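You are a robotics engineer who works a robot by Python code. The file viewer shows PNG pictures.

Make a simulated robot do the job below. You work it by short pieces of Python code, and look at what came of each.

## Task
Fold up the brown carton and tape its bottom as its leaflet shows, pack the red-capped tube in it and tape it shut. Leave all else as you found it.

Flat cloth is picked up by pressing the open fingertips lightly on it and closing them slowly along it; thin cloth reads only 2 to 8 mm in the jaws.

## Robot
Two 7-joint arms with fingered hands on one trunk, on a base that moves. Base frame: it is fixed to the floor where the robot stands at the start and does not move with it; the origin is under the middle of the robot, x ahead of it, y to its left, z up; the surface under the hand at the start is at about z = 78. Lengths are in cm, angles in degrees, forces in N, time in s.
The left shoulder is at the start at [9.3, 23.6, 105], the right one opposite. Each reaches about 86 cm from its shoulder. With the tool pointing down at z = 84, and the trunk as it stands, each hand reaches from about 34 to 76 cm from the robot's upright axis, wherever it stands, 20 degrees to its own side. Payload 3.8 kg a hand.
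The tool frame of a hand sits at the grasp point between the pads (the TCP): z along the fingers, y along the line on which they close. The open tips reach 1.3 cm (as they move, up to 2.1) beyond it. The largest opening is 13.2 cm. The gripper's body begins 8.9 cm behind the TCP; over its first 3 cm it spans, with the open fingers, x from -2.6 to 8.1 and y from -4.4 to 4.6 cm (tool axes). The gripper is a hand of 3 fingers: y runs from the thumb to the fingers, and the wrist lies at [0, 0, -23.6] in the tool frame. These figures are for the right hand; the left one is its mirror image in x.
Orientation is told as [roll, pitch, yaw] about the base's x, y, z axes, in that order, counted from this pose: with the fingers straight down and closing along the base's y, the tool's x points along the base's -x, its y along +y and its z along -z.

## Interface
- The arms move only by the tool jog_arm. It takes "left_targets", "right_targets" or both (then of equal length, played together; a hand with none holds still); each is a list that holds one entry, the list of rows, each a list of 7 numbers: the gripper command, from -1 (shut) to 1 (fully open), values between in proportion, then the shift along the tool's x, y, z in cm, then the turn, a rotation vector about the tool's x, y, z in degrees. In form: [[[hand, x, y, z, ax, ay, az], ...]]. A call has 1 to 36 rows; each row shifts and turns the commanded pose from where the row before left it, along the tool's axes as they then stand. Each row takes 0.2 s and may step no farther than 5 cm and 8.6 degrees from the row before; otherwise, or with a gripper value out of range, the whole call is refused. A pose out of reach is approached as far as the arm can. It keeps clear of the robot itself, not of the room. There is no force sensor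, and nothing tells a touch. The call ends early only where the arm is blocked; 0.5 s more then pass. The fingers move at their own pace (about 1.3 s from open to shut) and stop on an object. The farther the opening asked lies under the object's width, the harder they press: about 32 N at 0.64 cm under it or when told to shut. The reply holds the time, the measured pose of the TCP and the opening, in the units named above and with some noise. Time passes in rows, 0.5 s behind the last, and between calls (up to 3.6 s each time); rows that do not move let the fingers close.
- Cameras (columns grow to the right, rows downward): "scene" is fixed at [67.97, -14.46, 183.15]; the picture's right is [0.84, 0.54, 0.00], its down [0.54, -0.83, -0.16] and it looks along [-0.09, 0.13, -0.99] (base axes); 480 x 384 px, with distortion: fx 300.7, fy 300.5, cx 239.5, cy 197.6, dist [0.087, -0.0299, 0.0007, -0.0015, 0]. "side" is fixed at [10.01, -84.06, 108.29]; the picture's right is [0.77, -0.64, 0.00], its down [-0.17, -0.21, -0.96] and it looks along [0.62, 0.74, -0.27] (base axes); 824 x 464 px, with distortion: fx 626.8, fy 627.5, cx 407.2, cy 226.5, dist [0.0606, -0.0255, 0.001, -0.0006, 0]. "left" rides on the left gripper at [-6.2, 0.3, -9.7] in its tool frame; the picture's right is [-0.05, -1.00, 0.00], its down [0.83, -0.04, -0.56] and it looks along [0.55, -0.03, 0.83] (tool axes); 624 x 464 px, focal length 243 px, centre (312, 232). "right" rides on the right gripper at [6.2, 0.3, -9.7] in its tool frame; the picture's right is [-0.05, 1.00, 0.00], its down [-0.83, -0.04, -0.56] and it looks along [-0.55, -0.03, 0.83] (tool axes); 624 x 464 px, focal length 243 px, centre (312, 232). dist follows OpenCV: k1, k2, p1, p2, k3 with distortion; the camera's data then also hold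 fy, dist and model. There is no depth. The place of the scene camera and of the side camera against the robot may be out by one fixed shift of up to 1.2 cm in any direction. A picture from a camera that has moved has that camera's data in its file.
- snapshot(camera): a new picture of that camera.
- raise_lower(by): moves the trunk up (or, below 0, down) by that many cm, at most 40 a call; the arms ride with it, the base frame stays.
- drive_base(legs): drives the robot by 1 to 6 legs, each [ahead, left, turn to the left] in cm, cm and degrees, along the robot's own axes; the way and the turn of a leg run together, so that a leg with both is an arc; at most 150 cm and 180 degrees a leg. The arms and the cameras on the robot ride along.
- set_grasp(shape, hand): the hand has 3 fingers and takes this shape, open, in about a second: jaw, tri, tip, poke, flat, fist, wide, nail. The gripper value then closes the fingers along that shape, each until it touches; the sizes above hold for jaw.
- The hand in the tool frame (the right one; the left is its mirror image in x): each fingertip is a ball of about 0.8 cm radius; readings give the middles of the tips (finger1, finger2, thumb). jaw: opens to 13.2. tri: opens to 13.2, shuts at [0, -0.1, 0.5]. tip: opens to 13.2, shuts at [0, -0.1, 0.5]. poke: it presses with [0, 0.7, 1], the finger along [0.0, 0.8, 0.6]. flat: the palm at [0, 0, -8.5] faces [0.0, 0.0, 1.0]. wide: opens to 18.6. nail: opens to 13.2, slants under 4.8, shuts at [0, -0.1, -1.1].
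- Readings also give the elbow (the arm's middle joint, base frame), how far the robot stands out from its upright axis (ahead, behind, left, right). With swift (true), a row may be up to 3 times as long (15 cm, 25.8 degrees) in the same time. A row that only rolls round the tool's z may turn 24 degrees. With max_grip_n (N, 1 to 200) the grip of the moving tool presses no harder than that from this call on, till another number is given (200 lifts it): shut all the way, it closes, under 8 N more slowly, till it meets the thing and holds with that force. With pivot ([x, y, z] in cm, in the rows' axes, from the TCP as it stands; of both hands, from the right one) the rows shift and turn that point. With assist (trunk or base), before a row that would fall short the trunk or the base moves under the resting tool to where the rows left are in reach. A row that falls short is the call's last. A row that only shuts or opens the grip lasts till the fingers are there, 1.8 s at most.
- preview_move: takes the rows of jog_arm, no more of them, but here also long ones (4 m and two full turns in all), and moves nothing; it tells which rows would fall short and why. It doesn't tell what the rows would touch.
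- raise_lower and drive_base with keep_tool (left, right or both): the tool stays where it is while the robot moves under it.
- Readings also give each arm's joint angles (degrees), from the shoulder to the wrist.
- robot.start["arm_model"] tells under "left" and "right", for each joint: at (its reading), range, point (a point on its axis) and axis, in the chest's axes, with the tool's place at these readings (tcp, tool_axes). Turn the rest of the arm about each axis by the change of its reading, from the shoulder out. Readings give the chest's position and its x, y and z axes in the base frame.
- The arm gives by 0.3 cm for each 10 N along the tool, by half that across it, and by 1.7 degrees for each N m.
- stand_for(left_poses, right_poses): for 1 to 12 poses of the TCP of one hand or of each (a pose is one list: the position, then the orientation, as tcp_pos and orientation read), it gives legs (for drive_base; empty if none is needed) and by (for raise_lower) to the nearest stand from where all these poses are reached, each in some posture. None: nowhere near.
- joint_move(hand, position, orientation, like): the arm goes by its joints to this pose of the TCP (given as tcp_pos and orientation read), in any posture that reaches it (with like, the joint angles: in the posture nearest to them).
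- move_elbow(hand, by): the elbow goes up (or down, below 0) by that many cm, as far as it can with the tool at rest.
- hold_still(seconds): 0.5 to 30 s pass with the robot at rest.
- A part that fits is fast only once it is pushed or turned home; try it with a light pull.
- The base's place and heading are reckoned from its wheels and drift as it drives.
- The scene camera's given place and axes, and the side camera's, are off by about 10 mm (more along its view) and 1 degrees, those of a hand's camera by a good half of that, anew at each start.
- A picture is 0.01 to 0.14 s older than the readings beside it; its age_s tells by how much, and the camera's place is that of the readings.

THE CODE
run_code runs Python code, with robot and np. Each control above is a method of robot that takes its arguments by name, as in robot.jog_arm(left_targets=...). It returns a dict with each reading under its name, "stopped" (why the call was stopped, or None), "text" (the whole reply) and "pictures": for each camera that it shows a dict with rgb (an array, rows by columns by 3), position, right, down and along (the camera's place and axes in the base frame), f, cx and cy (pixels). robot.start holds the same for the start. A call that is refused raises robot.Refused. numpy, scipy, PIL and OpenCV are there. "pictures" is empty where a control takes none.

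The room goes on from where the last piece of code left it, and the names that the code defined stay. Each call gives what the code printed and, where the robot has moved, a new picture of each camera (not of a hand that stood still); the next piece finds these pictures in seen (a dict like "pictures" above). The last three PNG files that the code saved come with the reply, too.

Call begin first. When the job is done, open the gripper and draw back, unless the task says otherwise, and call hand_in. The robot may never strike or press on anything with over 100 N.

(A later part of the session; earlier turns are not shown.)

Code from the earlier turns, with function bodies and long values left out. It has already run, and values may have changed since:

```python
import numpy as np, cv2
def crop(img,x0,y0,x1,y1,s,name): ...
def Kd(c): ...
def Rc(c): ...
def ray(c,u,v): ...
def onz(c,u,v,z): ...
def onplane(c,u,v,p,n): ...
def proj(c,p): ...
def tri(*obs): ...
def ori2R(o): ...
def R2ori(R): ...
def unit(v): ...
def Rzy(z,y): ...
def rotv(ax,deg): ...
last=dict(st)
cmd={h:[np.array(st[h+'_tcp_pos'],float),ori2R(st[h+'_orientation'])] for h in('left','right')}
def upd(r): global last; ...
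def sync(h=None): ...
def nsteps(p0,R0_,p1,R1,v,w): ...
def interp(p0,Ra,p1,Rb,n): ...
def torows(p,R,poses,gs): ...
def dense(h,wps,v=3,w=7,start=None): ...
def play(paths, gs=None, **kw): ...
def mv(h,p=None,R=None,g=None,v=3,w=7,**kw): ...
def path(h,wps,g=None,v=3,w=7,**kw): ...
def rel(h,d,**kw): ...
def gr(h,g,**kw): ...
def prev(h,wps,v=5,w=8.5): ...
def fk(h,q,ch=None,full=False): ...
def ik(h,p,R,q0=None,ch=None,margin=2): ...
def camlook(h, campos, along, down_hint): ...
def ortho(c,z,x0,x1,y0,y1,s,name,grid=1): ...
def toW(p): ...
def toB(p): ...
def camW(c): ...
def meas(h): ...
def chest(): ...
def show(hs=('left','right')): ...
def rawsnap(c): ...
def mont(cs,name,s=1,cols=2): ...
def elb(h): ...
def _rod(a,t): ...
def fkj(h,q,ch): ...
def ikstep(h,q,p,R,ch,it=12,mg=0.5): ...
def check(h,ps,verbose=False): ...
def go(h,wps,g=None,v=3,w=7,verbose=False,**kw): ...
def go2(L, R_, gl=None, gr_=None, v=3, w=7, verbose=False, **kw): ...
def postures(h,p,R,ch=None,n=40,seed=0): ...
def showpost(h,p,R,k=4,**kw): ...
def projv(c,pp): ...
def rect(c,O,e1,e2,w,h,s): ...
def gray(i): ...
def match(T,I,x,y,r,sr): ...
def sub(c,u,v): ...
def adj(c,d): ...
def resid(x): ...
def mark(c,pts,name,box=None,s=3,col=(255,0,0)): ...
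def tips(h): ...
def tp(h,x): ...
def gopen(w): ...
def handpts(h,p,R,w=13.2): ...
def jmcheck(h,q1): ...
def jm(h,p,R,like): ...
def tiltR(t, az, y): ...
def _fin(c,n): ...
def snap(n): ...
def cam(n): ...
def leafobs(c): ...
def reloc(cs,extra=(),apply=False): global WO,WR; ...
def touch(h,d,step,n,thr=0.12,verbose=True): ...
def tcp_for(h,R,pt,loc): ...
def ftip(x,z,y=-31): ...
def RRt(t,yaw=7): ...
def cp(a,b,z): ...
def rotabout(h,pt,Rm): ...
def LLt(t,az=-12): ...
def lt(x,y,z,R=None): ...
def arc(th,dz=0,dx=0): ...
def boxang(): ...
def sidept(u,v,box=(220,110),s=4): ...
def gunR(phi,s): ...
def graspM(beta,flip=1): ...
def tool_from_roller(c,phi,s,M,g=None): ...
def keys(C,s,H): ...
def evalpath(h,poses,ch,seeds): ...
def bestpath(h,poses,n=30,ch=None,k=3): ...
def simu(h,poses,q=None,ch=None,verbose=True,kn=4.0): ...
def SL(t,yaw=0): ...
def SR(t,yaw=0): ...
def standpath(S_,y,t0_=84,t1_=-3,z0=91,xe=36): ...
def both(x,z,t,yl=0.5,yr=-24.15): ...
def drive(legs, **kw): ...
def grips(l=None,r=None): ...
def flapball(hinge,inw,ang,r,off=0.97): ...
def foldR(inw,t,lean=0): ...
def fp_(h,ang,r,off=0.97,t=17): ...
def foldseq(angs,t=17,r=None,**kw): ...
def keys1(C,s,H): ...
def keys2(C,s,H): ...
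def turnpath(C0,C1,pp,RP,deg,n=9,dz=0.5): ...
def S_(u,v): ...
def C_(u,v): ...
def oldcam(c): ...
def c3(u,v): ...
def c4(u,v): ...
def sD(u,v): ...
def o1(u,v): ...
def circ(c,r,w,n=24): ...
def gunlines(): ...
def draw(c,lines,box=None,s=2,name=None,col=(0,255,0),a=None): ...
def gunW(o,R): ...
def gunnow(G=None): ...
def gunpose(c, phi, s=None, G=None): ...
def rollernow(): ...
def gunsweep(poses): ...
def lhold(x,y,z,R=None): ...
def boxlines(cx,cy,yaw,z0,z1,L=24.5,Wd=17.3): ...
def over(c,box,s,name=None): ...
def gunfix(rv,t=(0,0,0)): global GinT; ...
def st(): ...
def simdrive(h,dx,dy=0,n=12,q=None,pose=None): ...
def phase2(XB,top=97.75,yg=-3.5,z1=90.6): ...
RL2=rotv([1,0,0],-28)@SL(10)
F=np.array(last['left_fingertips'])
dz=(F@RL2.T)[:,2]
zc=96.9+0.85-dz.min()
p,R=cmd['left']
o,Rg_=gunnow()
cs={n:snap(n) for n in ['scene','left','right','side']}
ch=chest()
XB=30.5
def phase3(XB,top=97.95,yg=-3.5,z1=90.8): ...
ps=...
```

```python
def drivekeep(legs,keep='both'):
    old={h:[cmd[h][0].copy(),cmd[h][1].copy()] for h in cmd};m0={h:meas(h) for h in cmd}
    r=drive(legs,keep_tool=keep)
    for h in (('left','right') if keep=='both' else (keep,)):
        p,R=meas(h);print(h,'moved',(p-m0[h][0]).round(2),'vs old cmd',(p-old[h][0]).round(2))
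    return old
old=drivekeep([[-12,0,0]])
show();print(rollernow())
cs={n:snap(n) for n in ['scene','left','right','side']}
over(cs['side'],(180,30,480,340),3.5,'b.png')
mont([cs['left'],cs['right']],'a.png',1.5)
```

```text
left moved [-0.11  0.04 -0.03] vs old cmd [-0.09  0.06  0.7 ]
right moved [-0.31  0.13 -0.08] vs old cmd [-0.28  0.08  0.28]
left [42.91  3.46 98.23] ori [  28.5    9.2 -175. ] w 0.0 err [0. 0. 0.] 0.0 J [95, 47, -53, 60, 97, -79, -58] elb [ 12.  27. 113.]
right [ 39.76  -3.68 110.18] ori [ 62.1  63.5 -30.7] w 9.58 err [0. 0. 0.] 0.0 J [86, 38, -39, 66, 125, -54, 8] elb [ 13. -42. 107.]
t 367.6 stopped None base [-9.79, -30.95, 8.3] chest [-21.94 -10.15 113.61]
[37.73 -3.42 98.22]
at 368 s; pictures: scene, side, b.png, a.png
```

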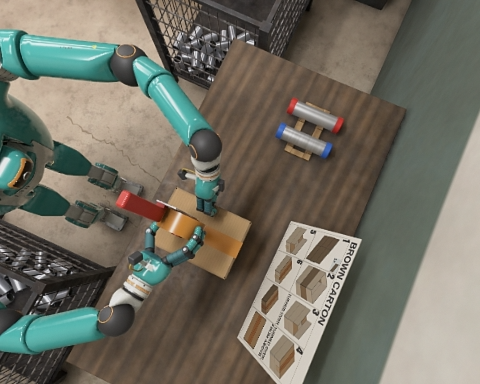

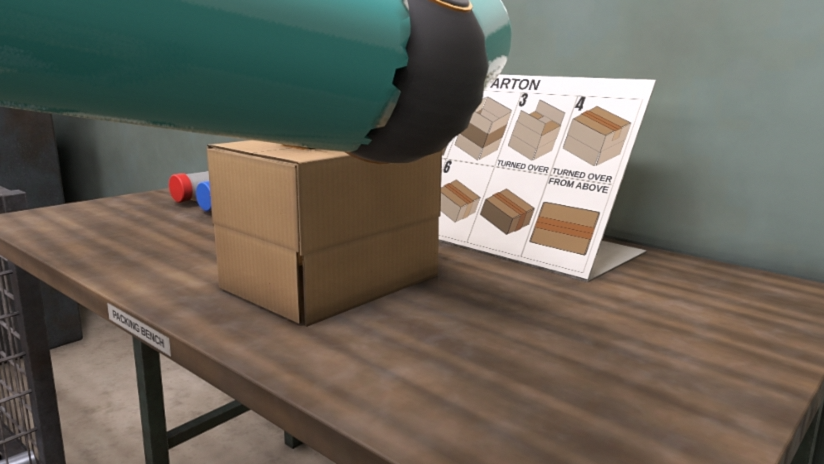

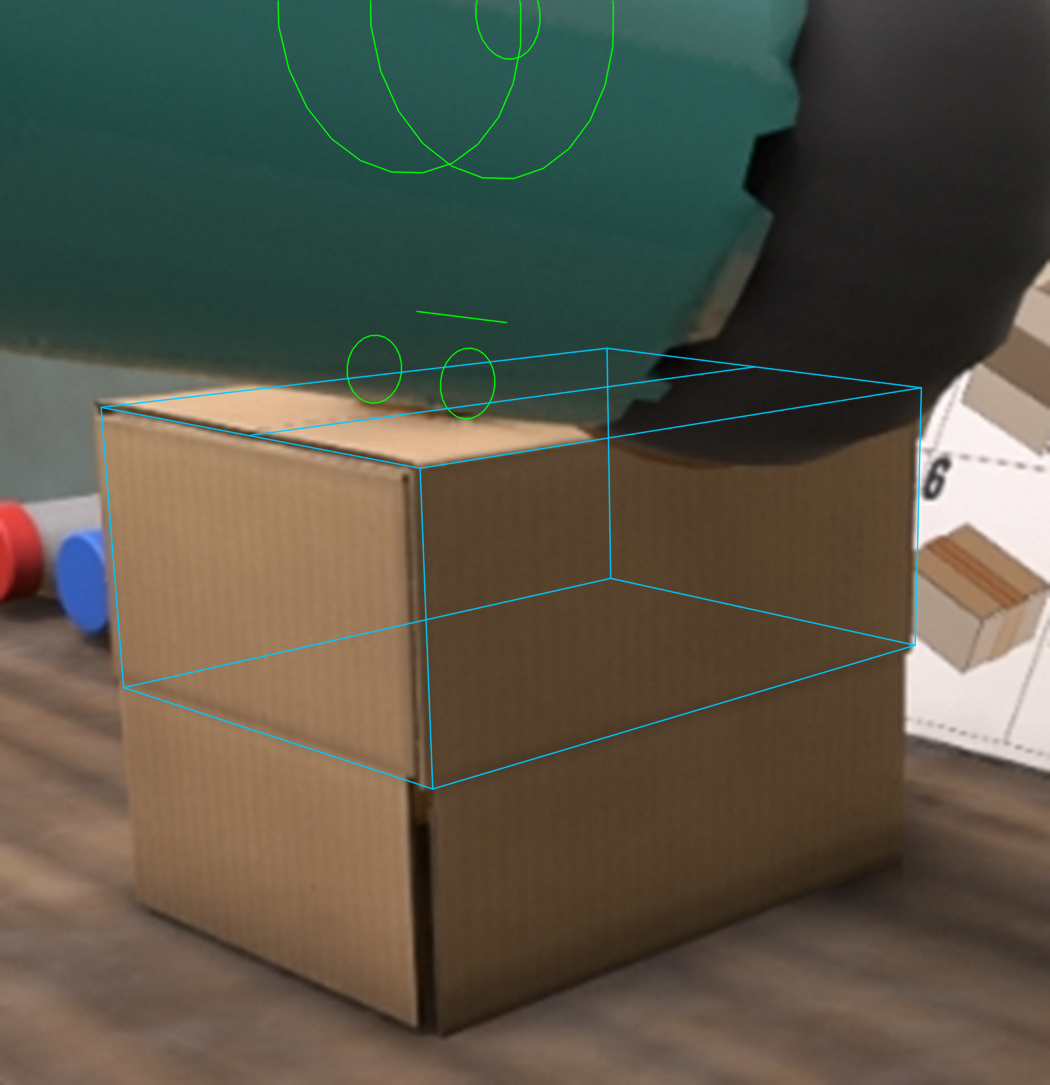

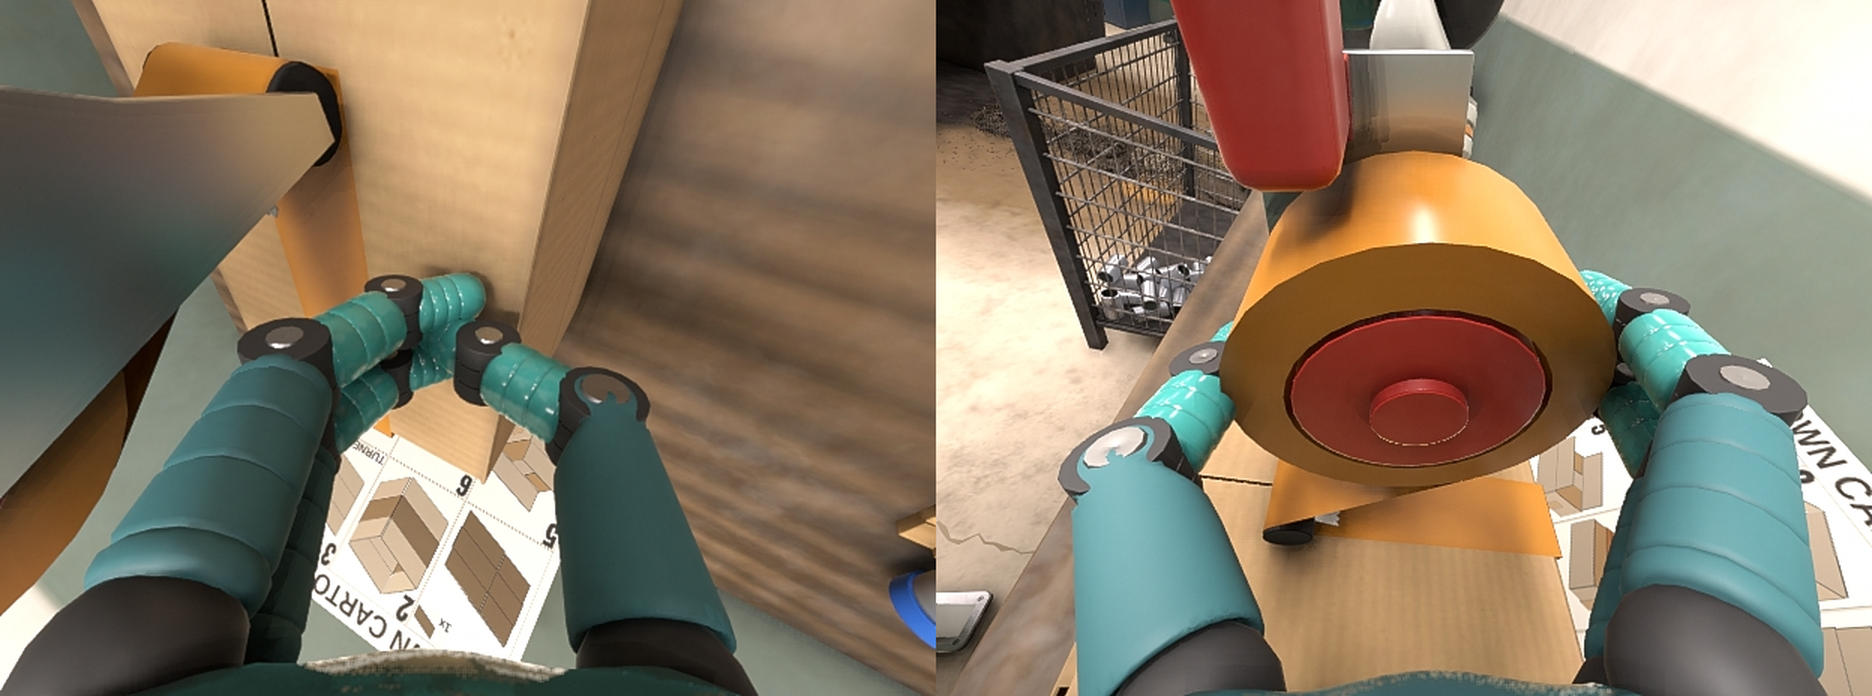

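```python
p,R=cmd['left'];z0=meas('left')[0][2]
go('left',[(p+[0,0,0.3],R)],v=.5);print('left z change',meas('left')[0][2]-z0)
go('left',[(p,R)],v=.5);print('left z change',meas('left')[0][2]-z0)
r=upd(robot.move_elbow(hand='right',by=10));show(['right']);print(rollernow())
ps=dense('right',phase3(XB)+[gunpose([XB-1.3,-3.5,91],245)],1,4);o2=simu('right',ps)
```

```text
left z change 0.23999999999999488
left z change 0.0899999999999892
right [ 39.86  -3.66 110.08] ori [ 61.9  63.4 -31. ] w 9.55 err [ 0.1   0.02 -0.1 ] 0.2 J [100, 47, -71, 67, 162, -44, -10] elb [ 13. -44. 115.]
t 370.5 stopped None base [-9.79, -30.95, 8.3] chest [-21.96 -10.14 113.58]
[37.85 -3.42 98.12]
sim right maxerr 0.02 min elbow z 106 min wrist z 105 end elbow [ 10. -51. 109.] qend [ 84.  55. -63.  97. 146. -26.  -7.] margins [ 71.  72.  78.  28.   4.  74. 145.]
at 370 s; pictures: scene, side
```

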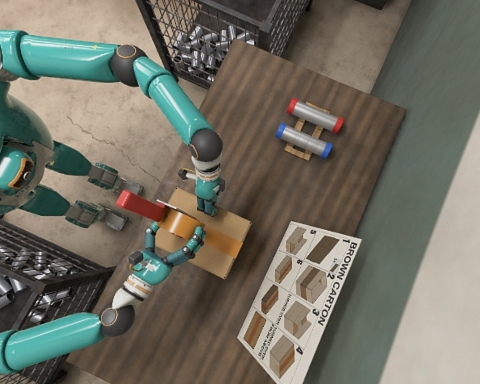

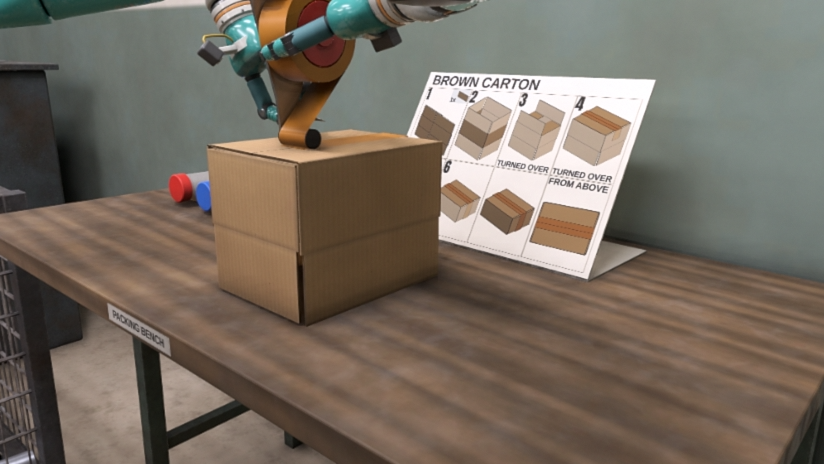

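```python
p,R=cmd['left'];go('left',[(p+[0,0,-0.65],R)],v=.5);st()
go('right',[gunpose([37.6,-3.45,97.85],250)],v=.4);st()
go('right',[gunpose([34.2,-3.5,97.85],232),gunpose([31.8,-3.5,97.85],220)],v=0.5,w=2.5,verbose=True);st()
cs={n:snap(n) for n in ['scene','left','right','side']}
over(cs['side'],(160,30,460,340),3.5,'b.png')
mont([cs['left'],cs['right']],'a.png',1.5)
```

```text
roller [37.83 -3.43 98.32] err [0.06 0.01 0.1 ] [-0.14 -0.15 -0.11] w 9.55 L err [0.17 0.03 0.59]
roller [37.61 -3.5  98.18] err [-0.01 -0.08  0.34] [ 0.14 -0.13 -0.  ] w 9.55 L err [0.17 0.02 0.58]
sim right maxerr 0.01 min elbow z 111 min wrist z 112 end elbow [  9. -53. 111.] qend [ 85.  61. -60. 109. 135. -16. -14.] margins [ 71.  71.  78.  35.   4.  73. 158.]
roller [31.88 -3.39 98.22] err [-0.12  0.09  0.3 ] [ 0.06 -1.    0.04] w 9.53 L err [ 0.17 -0.01  0.57]
at 377 s; pictures: scene, right, side, b.png, a.png
```

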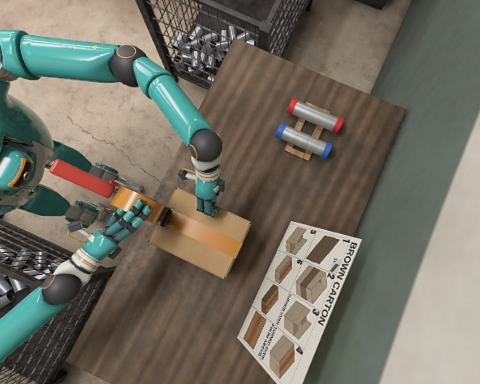

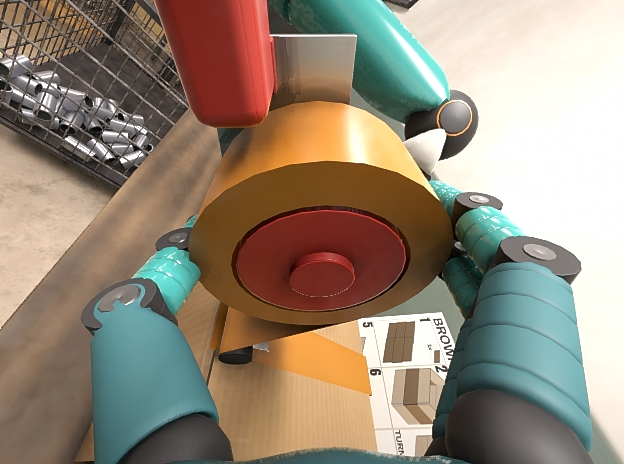

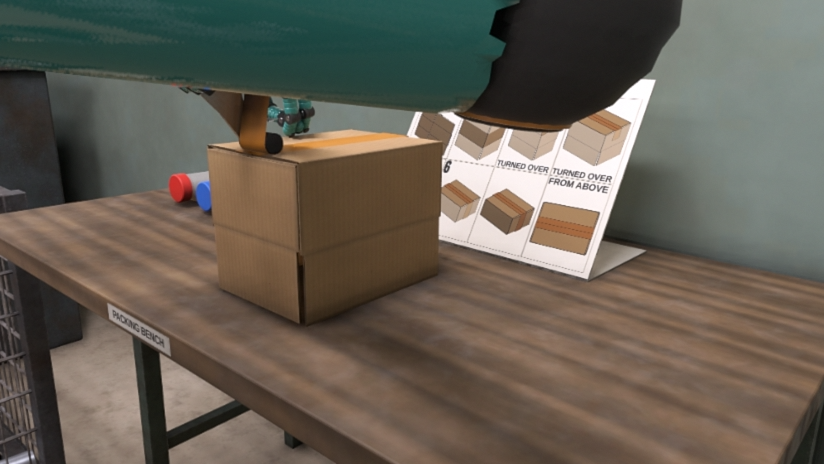

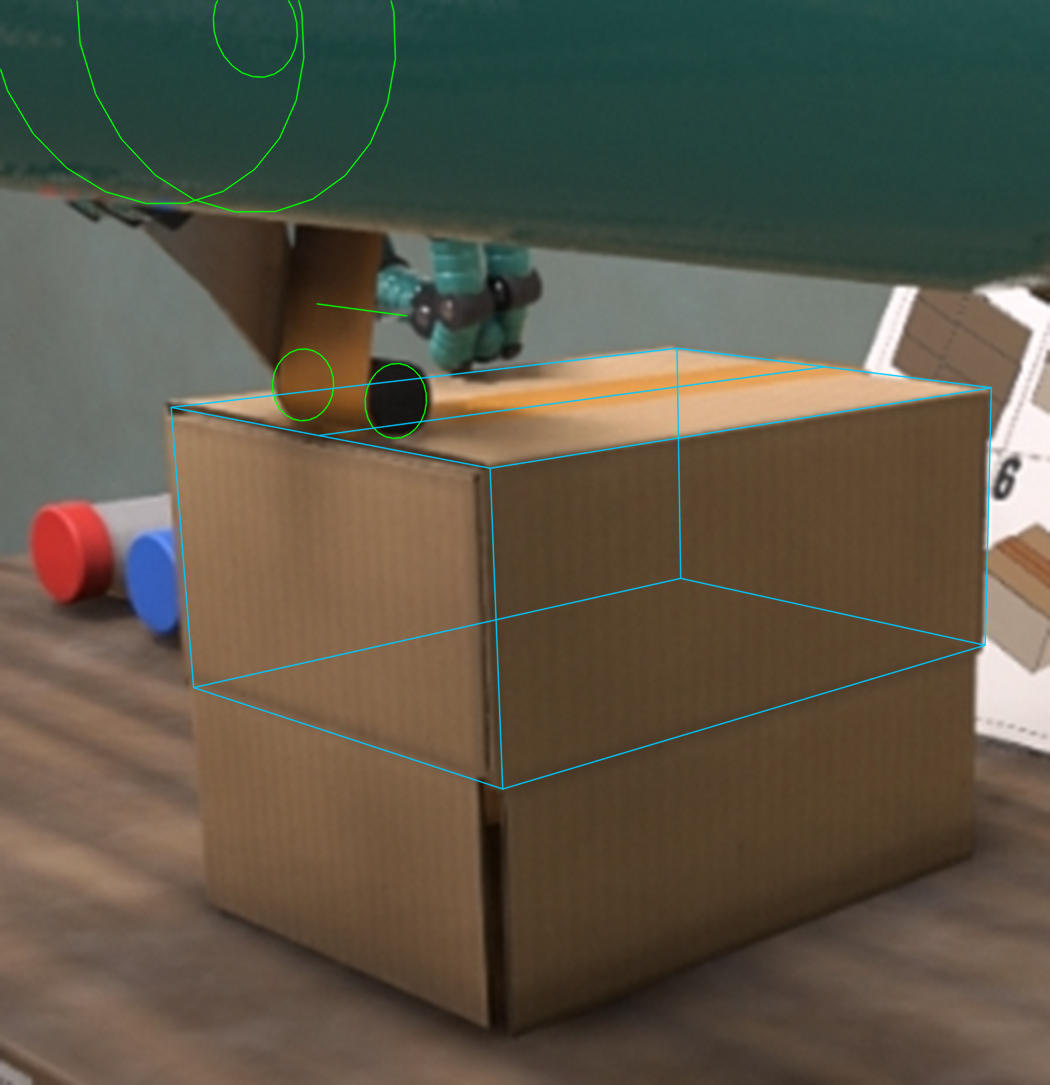

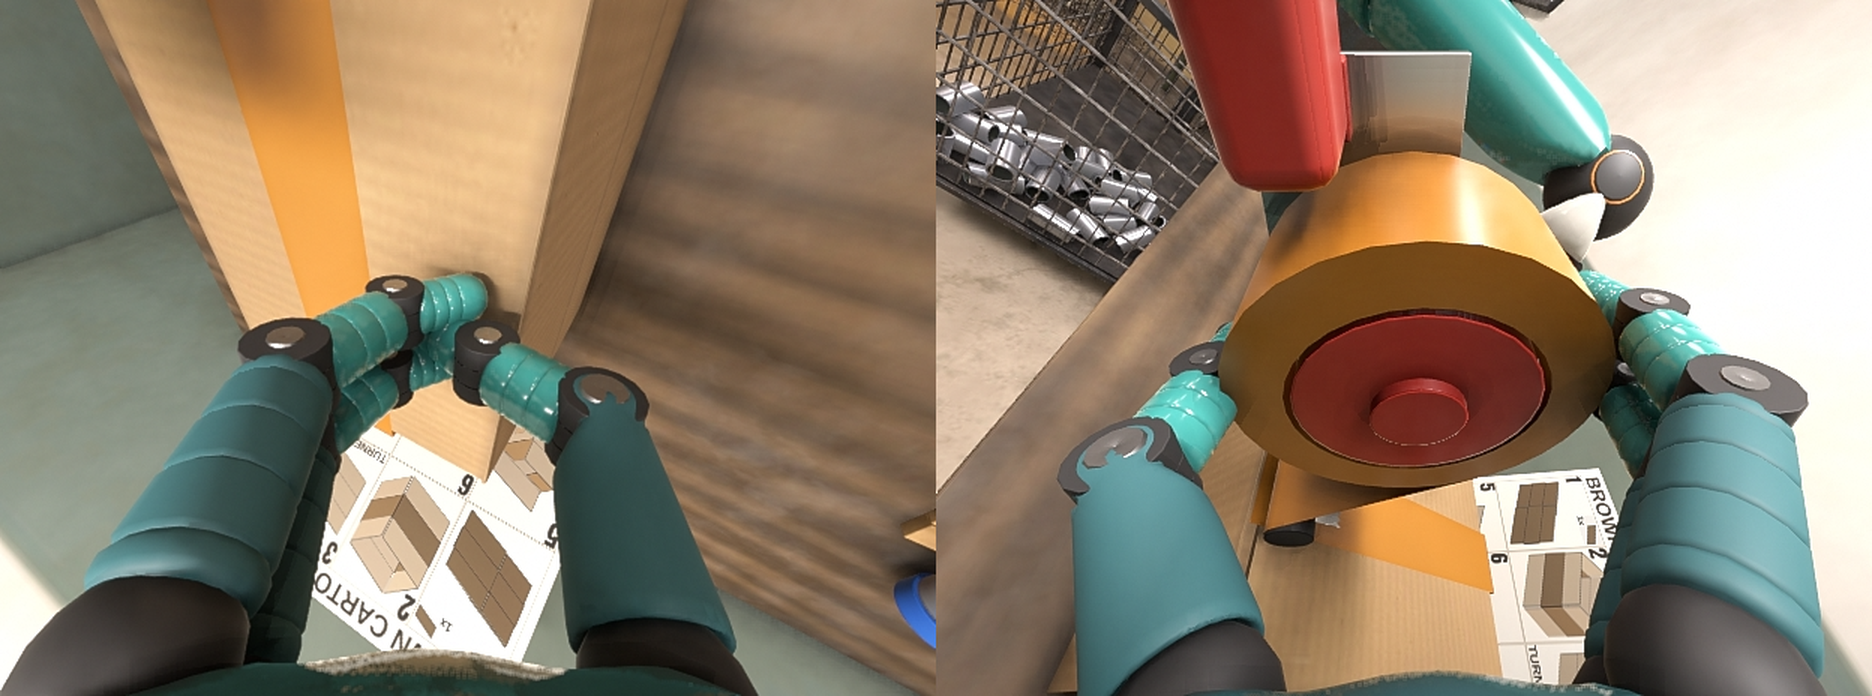

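```python
YG=-3.5
go('right',[gunpose([31.0,YG,97.85],218),gunpose([30.35,YG,97.55],216),gunpose([29.9,YG,97.0],214),gunpose([29.7,YG,96.3],213)],v=0.3,w=2);st()
go('right',[gunpose([29.7,YG,93.4],213)],v=0.5,w=2);st()
cs={n:snap(n) for n in ['scene','left','right','side']}
over(cs['side'],(160,30,460,340),3.5,'b.png')
mark(cs['right'],[],'a.png',(130,250,400,464),4)
```

```text
roller [29.32 -3.52 95.84] err [-0.2   0.03 -0.36] [-0.41  0.94  0.23] w 9.39 L err [ 0.17 -0.01  0.57]
roller [29.27 -3.57 93.12] err [-0.32 -0.03 -0.22] [-0.24  0.58  0.08] w 9.39 L err [ 0.17 -0.01  0.57]
at 382 s; pictures: scene, right, side, b.png, a.png
```

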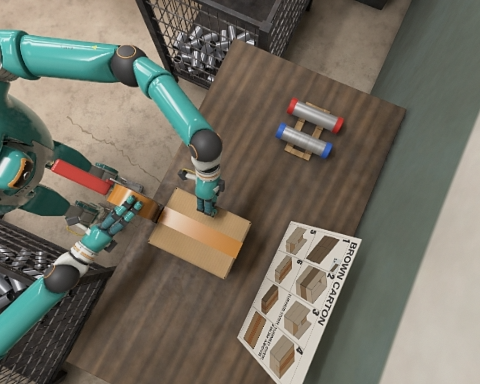

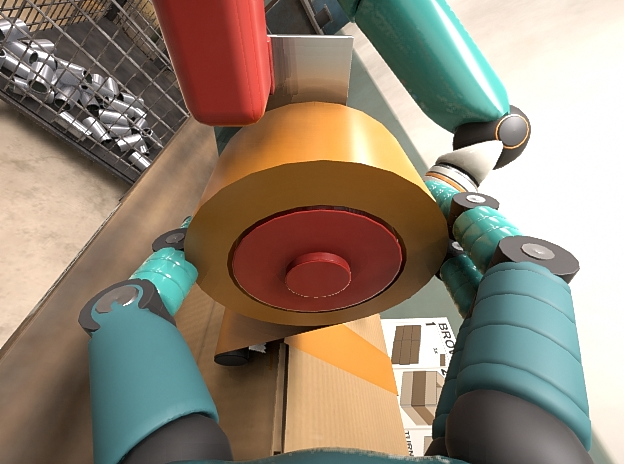

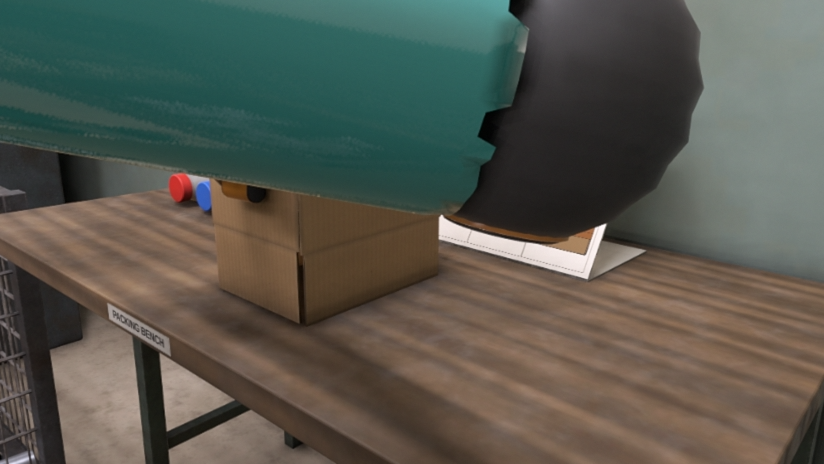

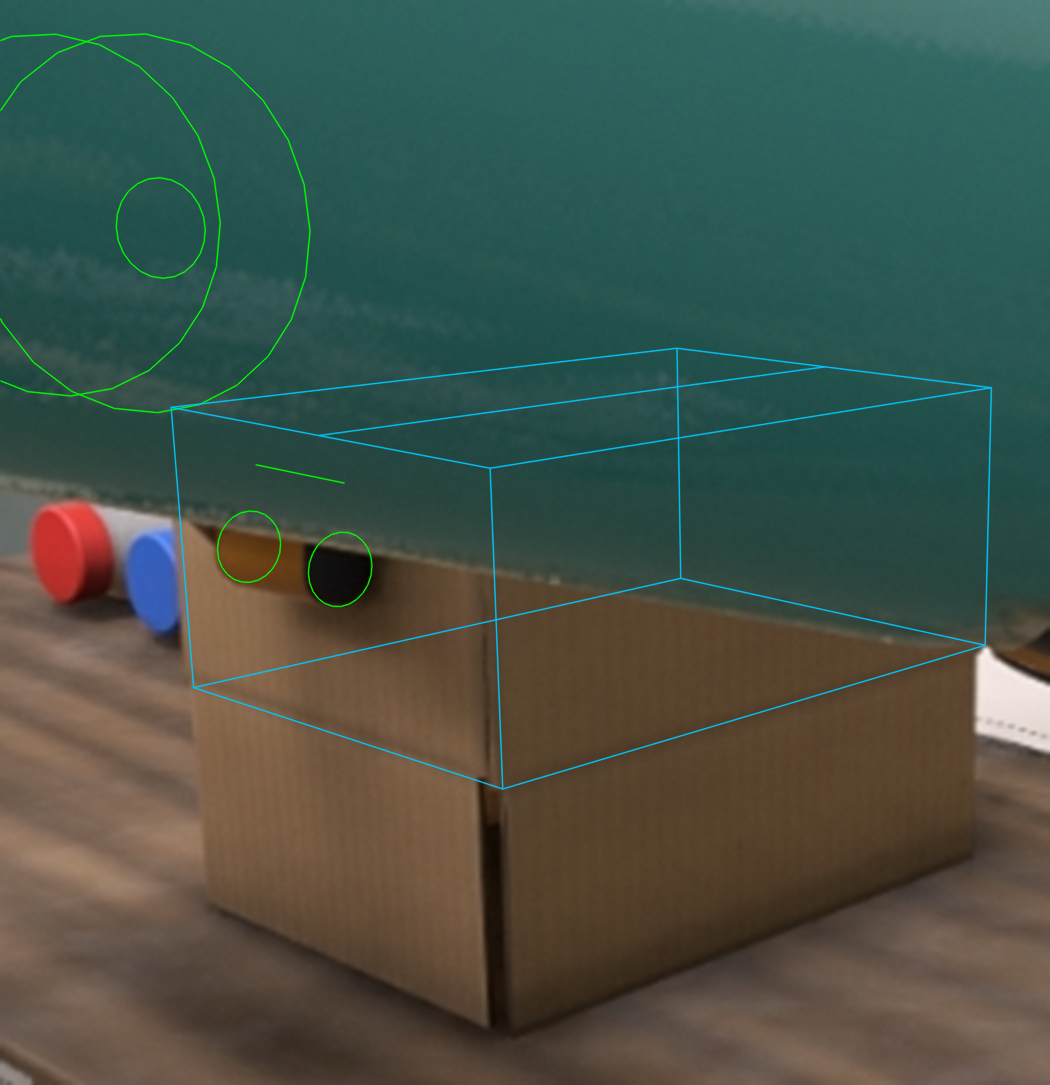

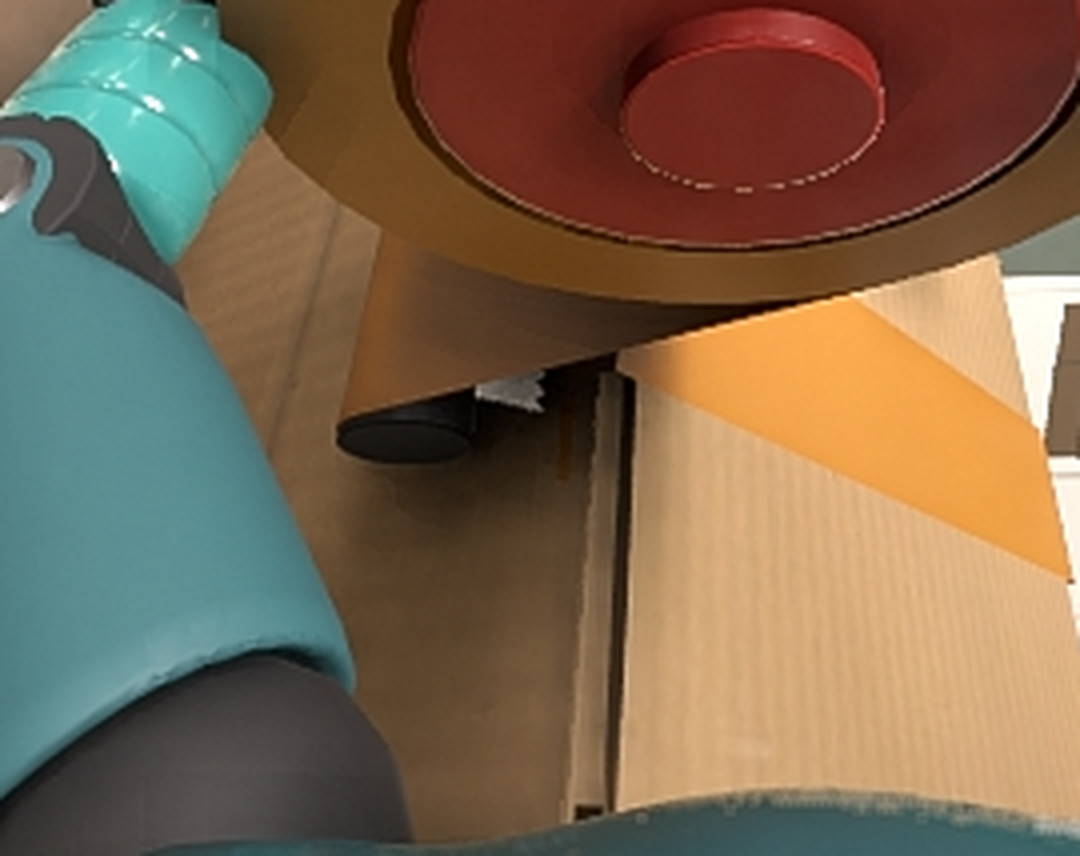

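```python
print(last['right_fingertips'])
go('right',[gunpose([29.75,YG,89.5],213)],v=0.5,w=2,verbose=True);st()
print(last['right_fingertips'])
cs={n:snap(n) for n in ['scene','left','right','side']}
over(cs['side'],(160,30,460,340),3.5,'b.png')
mark(cs['right'],[],'a.png',(180,290,340,420),7)
over(cs['scene'],(40,140,260,300),5,'c.png')
```

```text
[[1.17, 5.54, 0.53], [-1.21, 5.6, 0.58], [-0.04, -6.02, 0.34]]
sim right maxerr 0.01 min elbow z 103 min wrist z 103 end elbow [  6. -54. 103.] qend [ 68.  56. -56. 113. 121. -12. -21.] margins [ 95.  79.  88.  28.  43. 103. 151.]
roller [29.33 -3.41 89.33] err [-0.25  0.11 -0.08] [-0.24  0.89  0.23] w 9.39 L err [ 0.17 -0.01  0.57]
[[1.17, 5.54, 0.53], [-1.21, 5.6, 0.58], [-0.04, -6.02, 0.34]]
at 384 s; pictures: scene, right, side, b.png, a.png, c.png
```

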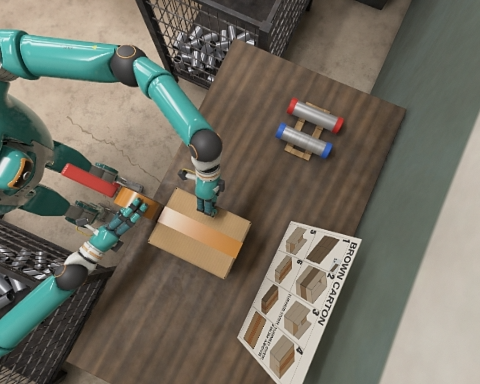

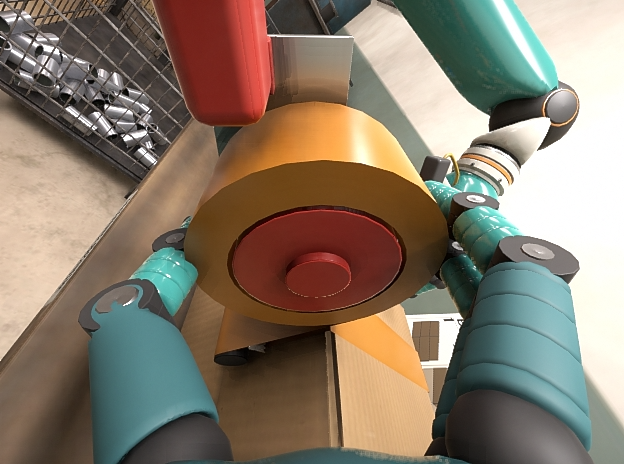

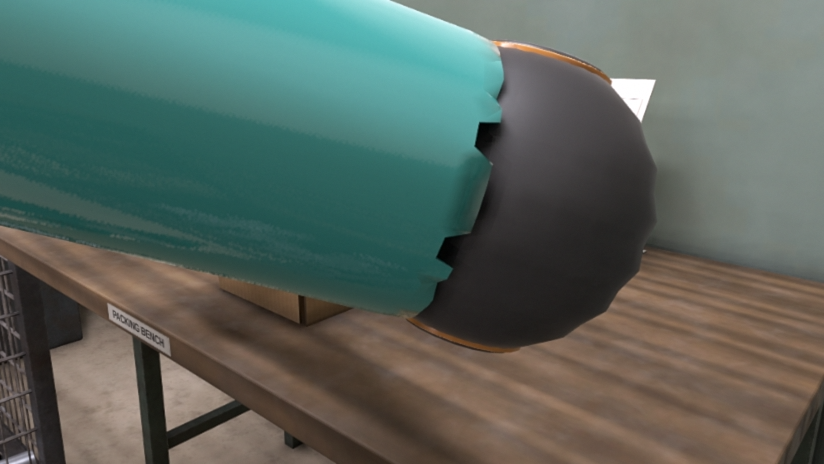

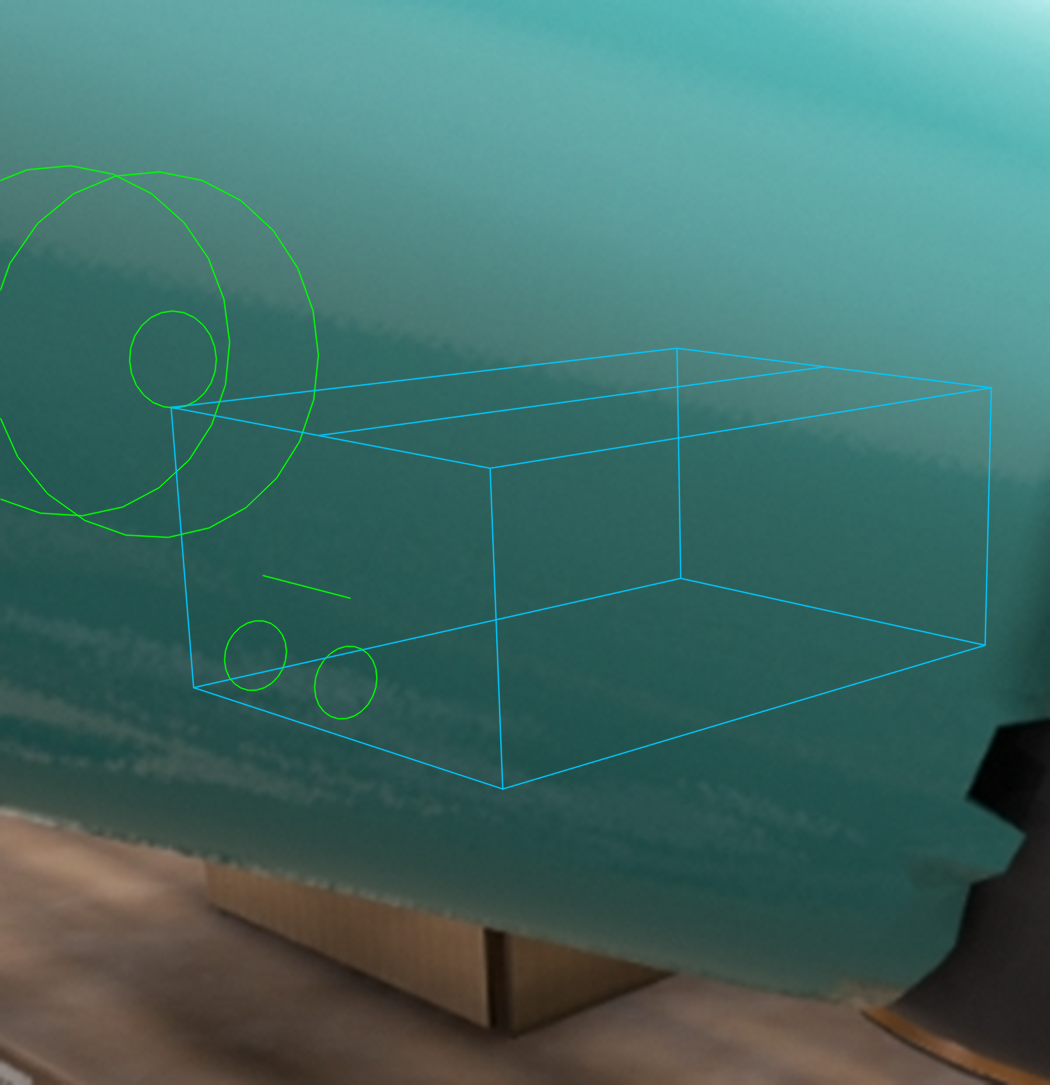

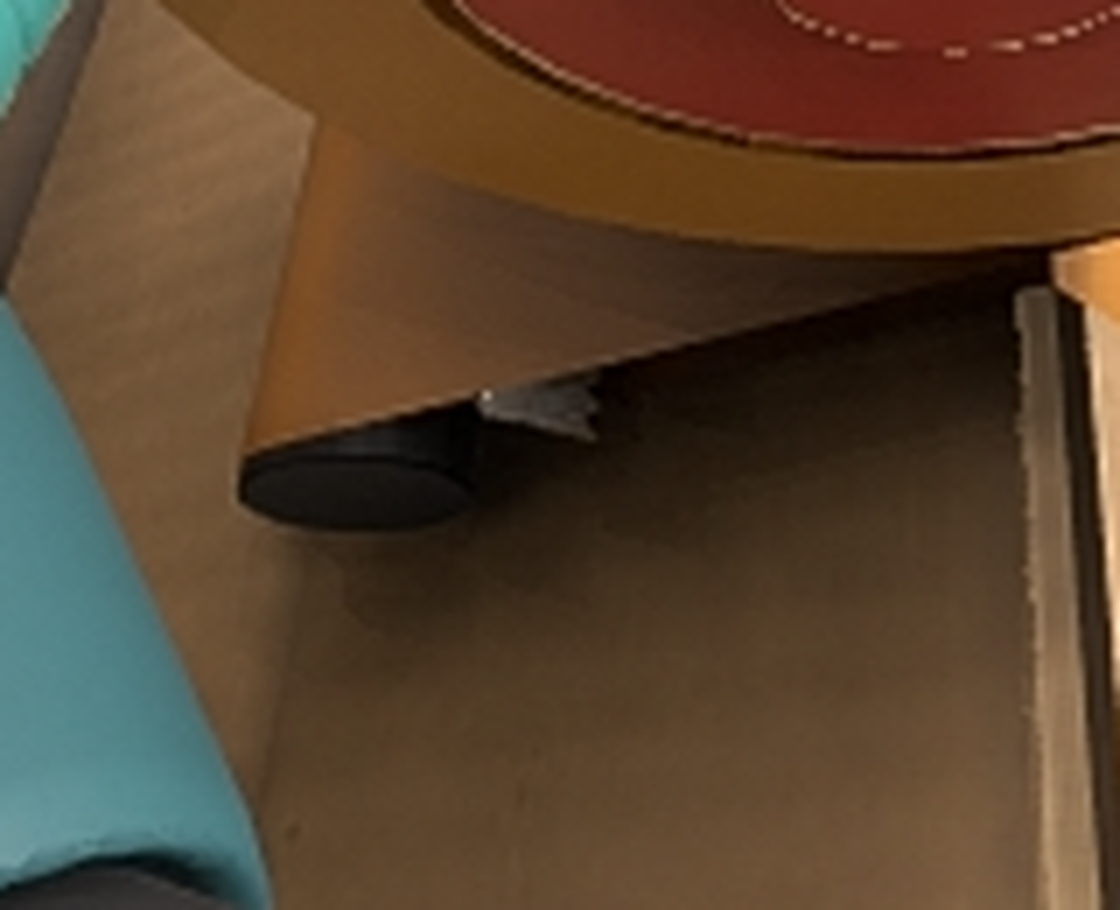

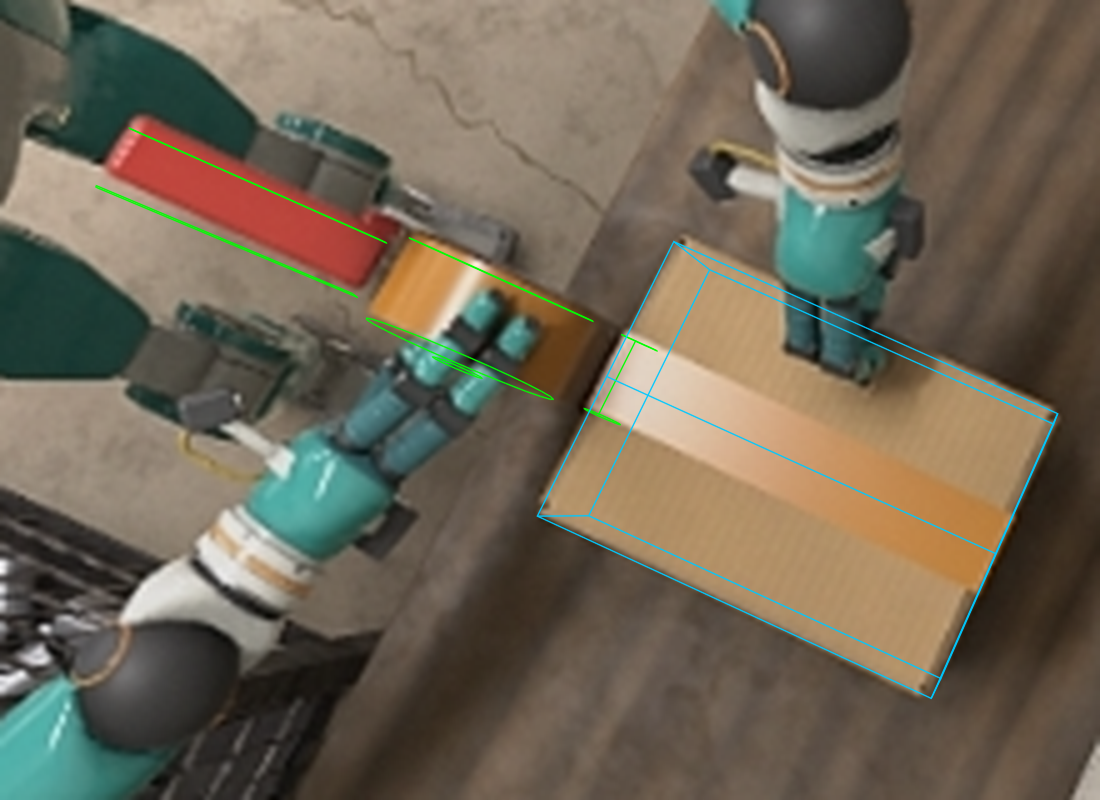

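```python
r=upd(robot.move_elbow(hand='right',by=15));show(['right']);st()
cs={n:snap(n) for n in ['right','side']}
mark(cs['side'],[],'b.png',(170,100,330,270),6)
```

```text
right [ 23.9   -3.66 100.16] ori [ 82.1  29.8 -15.2] w 9.39 err [-0.29  0.1  -0.11] 1.0 J [75, 59, -65, 114, 147, -8, -44] elb [  7. -53. 106.]
t 385.3 stopped None base [-9.79, -30.95, 8.3] chest [-21.92 -10.21 113.59]
roller [29.29 -3.43 89.3 ] err [-0.29  0.1  -0.11] [-0.24  0.89  0.23] w 9.39 L err [ 0.17 -0.01  0.57]
at 385 s; pictures: scene, side, b.png
```

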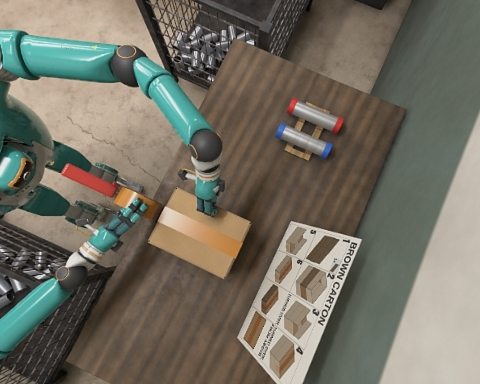

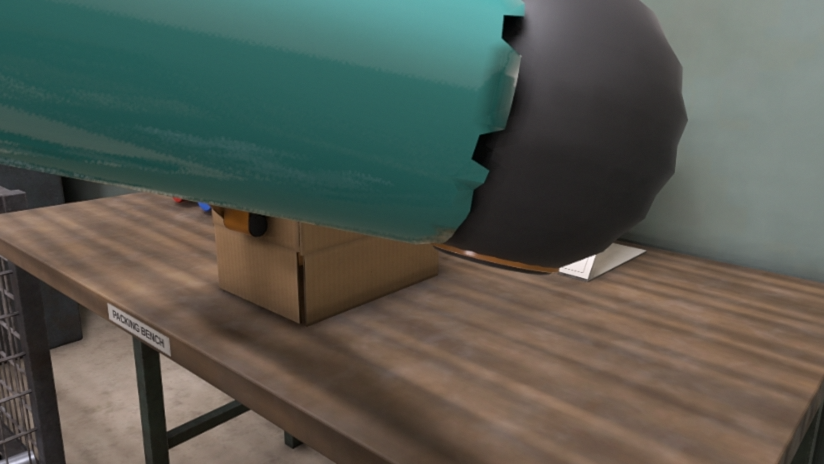

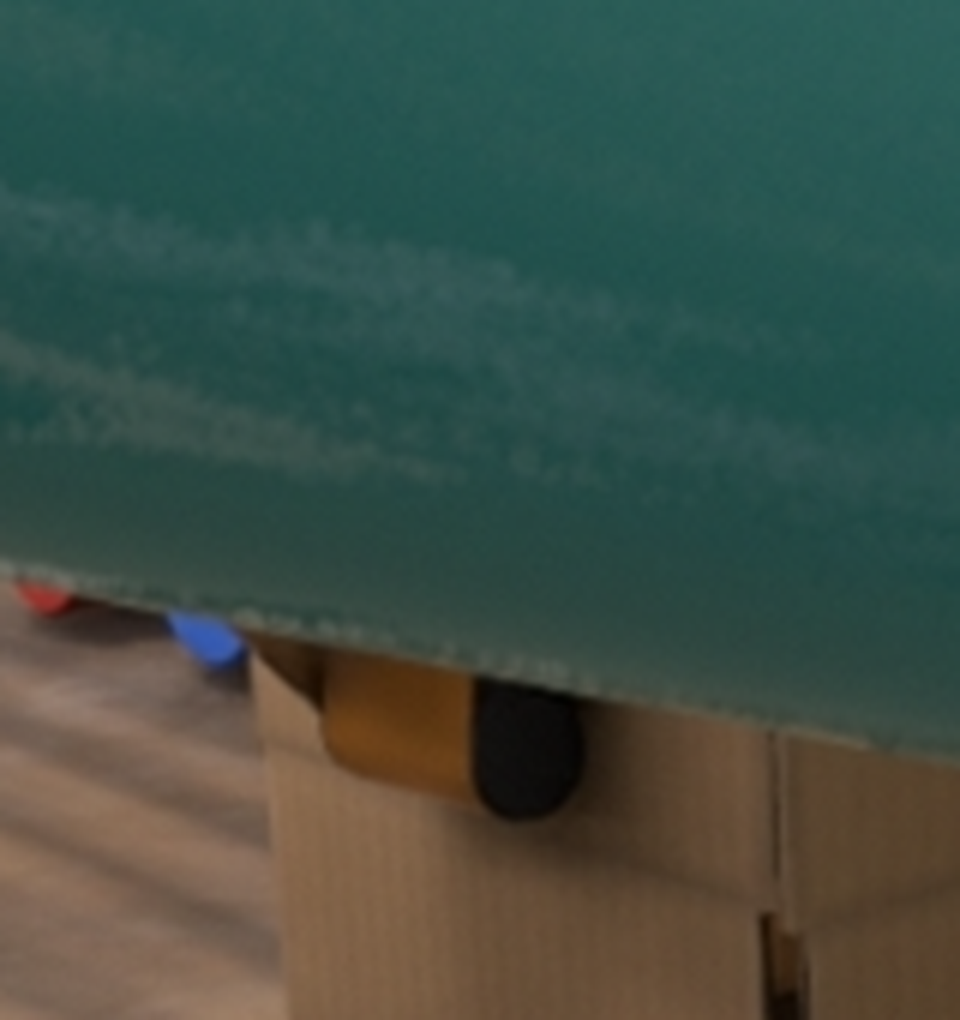

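```python
def gam(a,g=0.55): return (255*(np.asarray(a)/255.)**g).astype(np.uint8)
ims=[]
for ph in (220,226,231):
    go('right',[gunpose([29.7,YG,89.5],ph)],v=0.5,w=2);st()
    c=snap('right');ims.append(gam(mark(c,[],None,(190,300,350,410),5)))
mont(ims,'a.png',1,2)
```

```text
roller [29.32 -3.53 89.26] err [-0.3  -0.01 -0.21] [-0.2   0.43  0.2 ] w 9.39 L err [ 0.17 -0.01  0.57]
roller [29.25 -3.46 89.29] err [-0.34  0.06 -0.18] [-0.18  0.5   0.37] w 9.38 L err [0.17 0.02 0.57]
roller [29.13 -3.51 89.55] err [-0.41  0.06  0.07] [-0.42  0.76  0.49] w 9.39 L err [0.22 0.06 0.57]
at 389 s; pictures: scene, right, side, a.png
```

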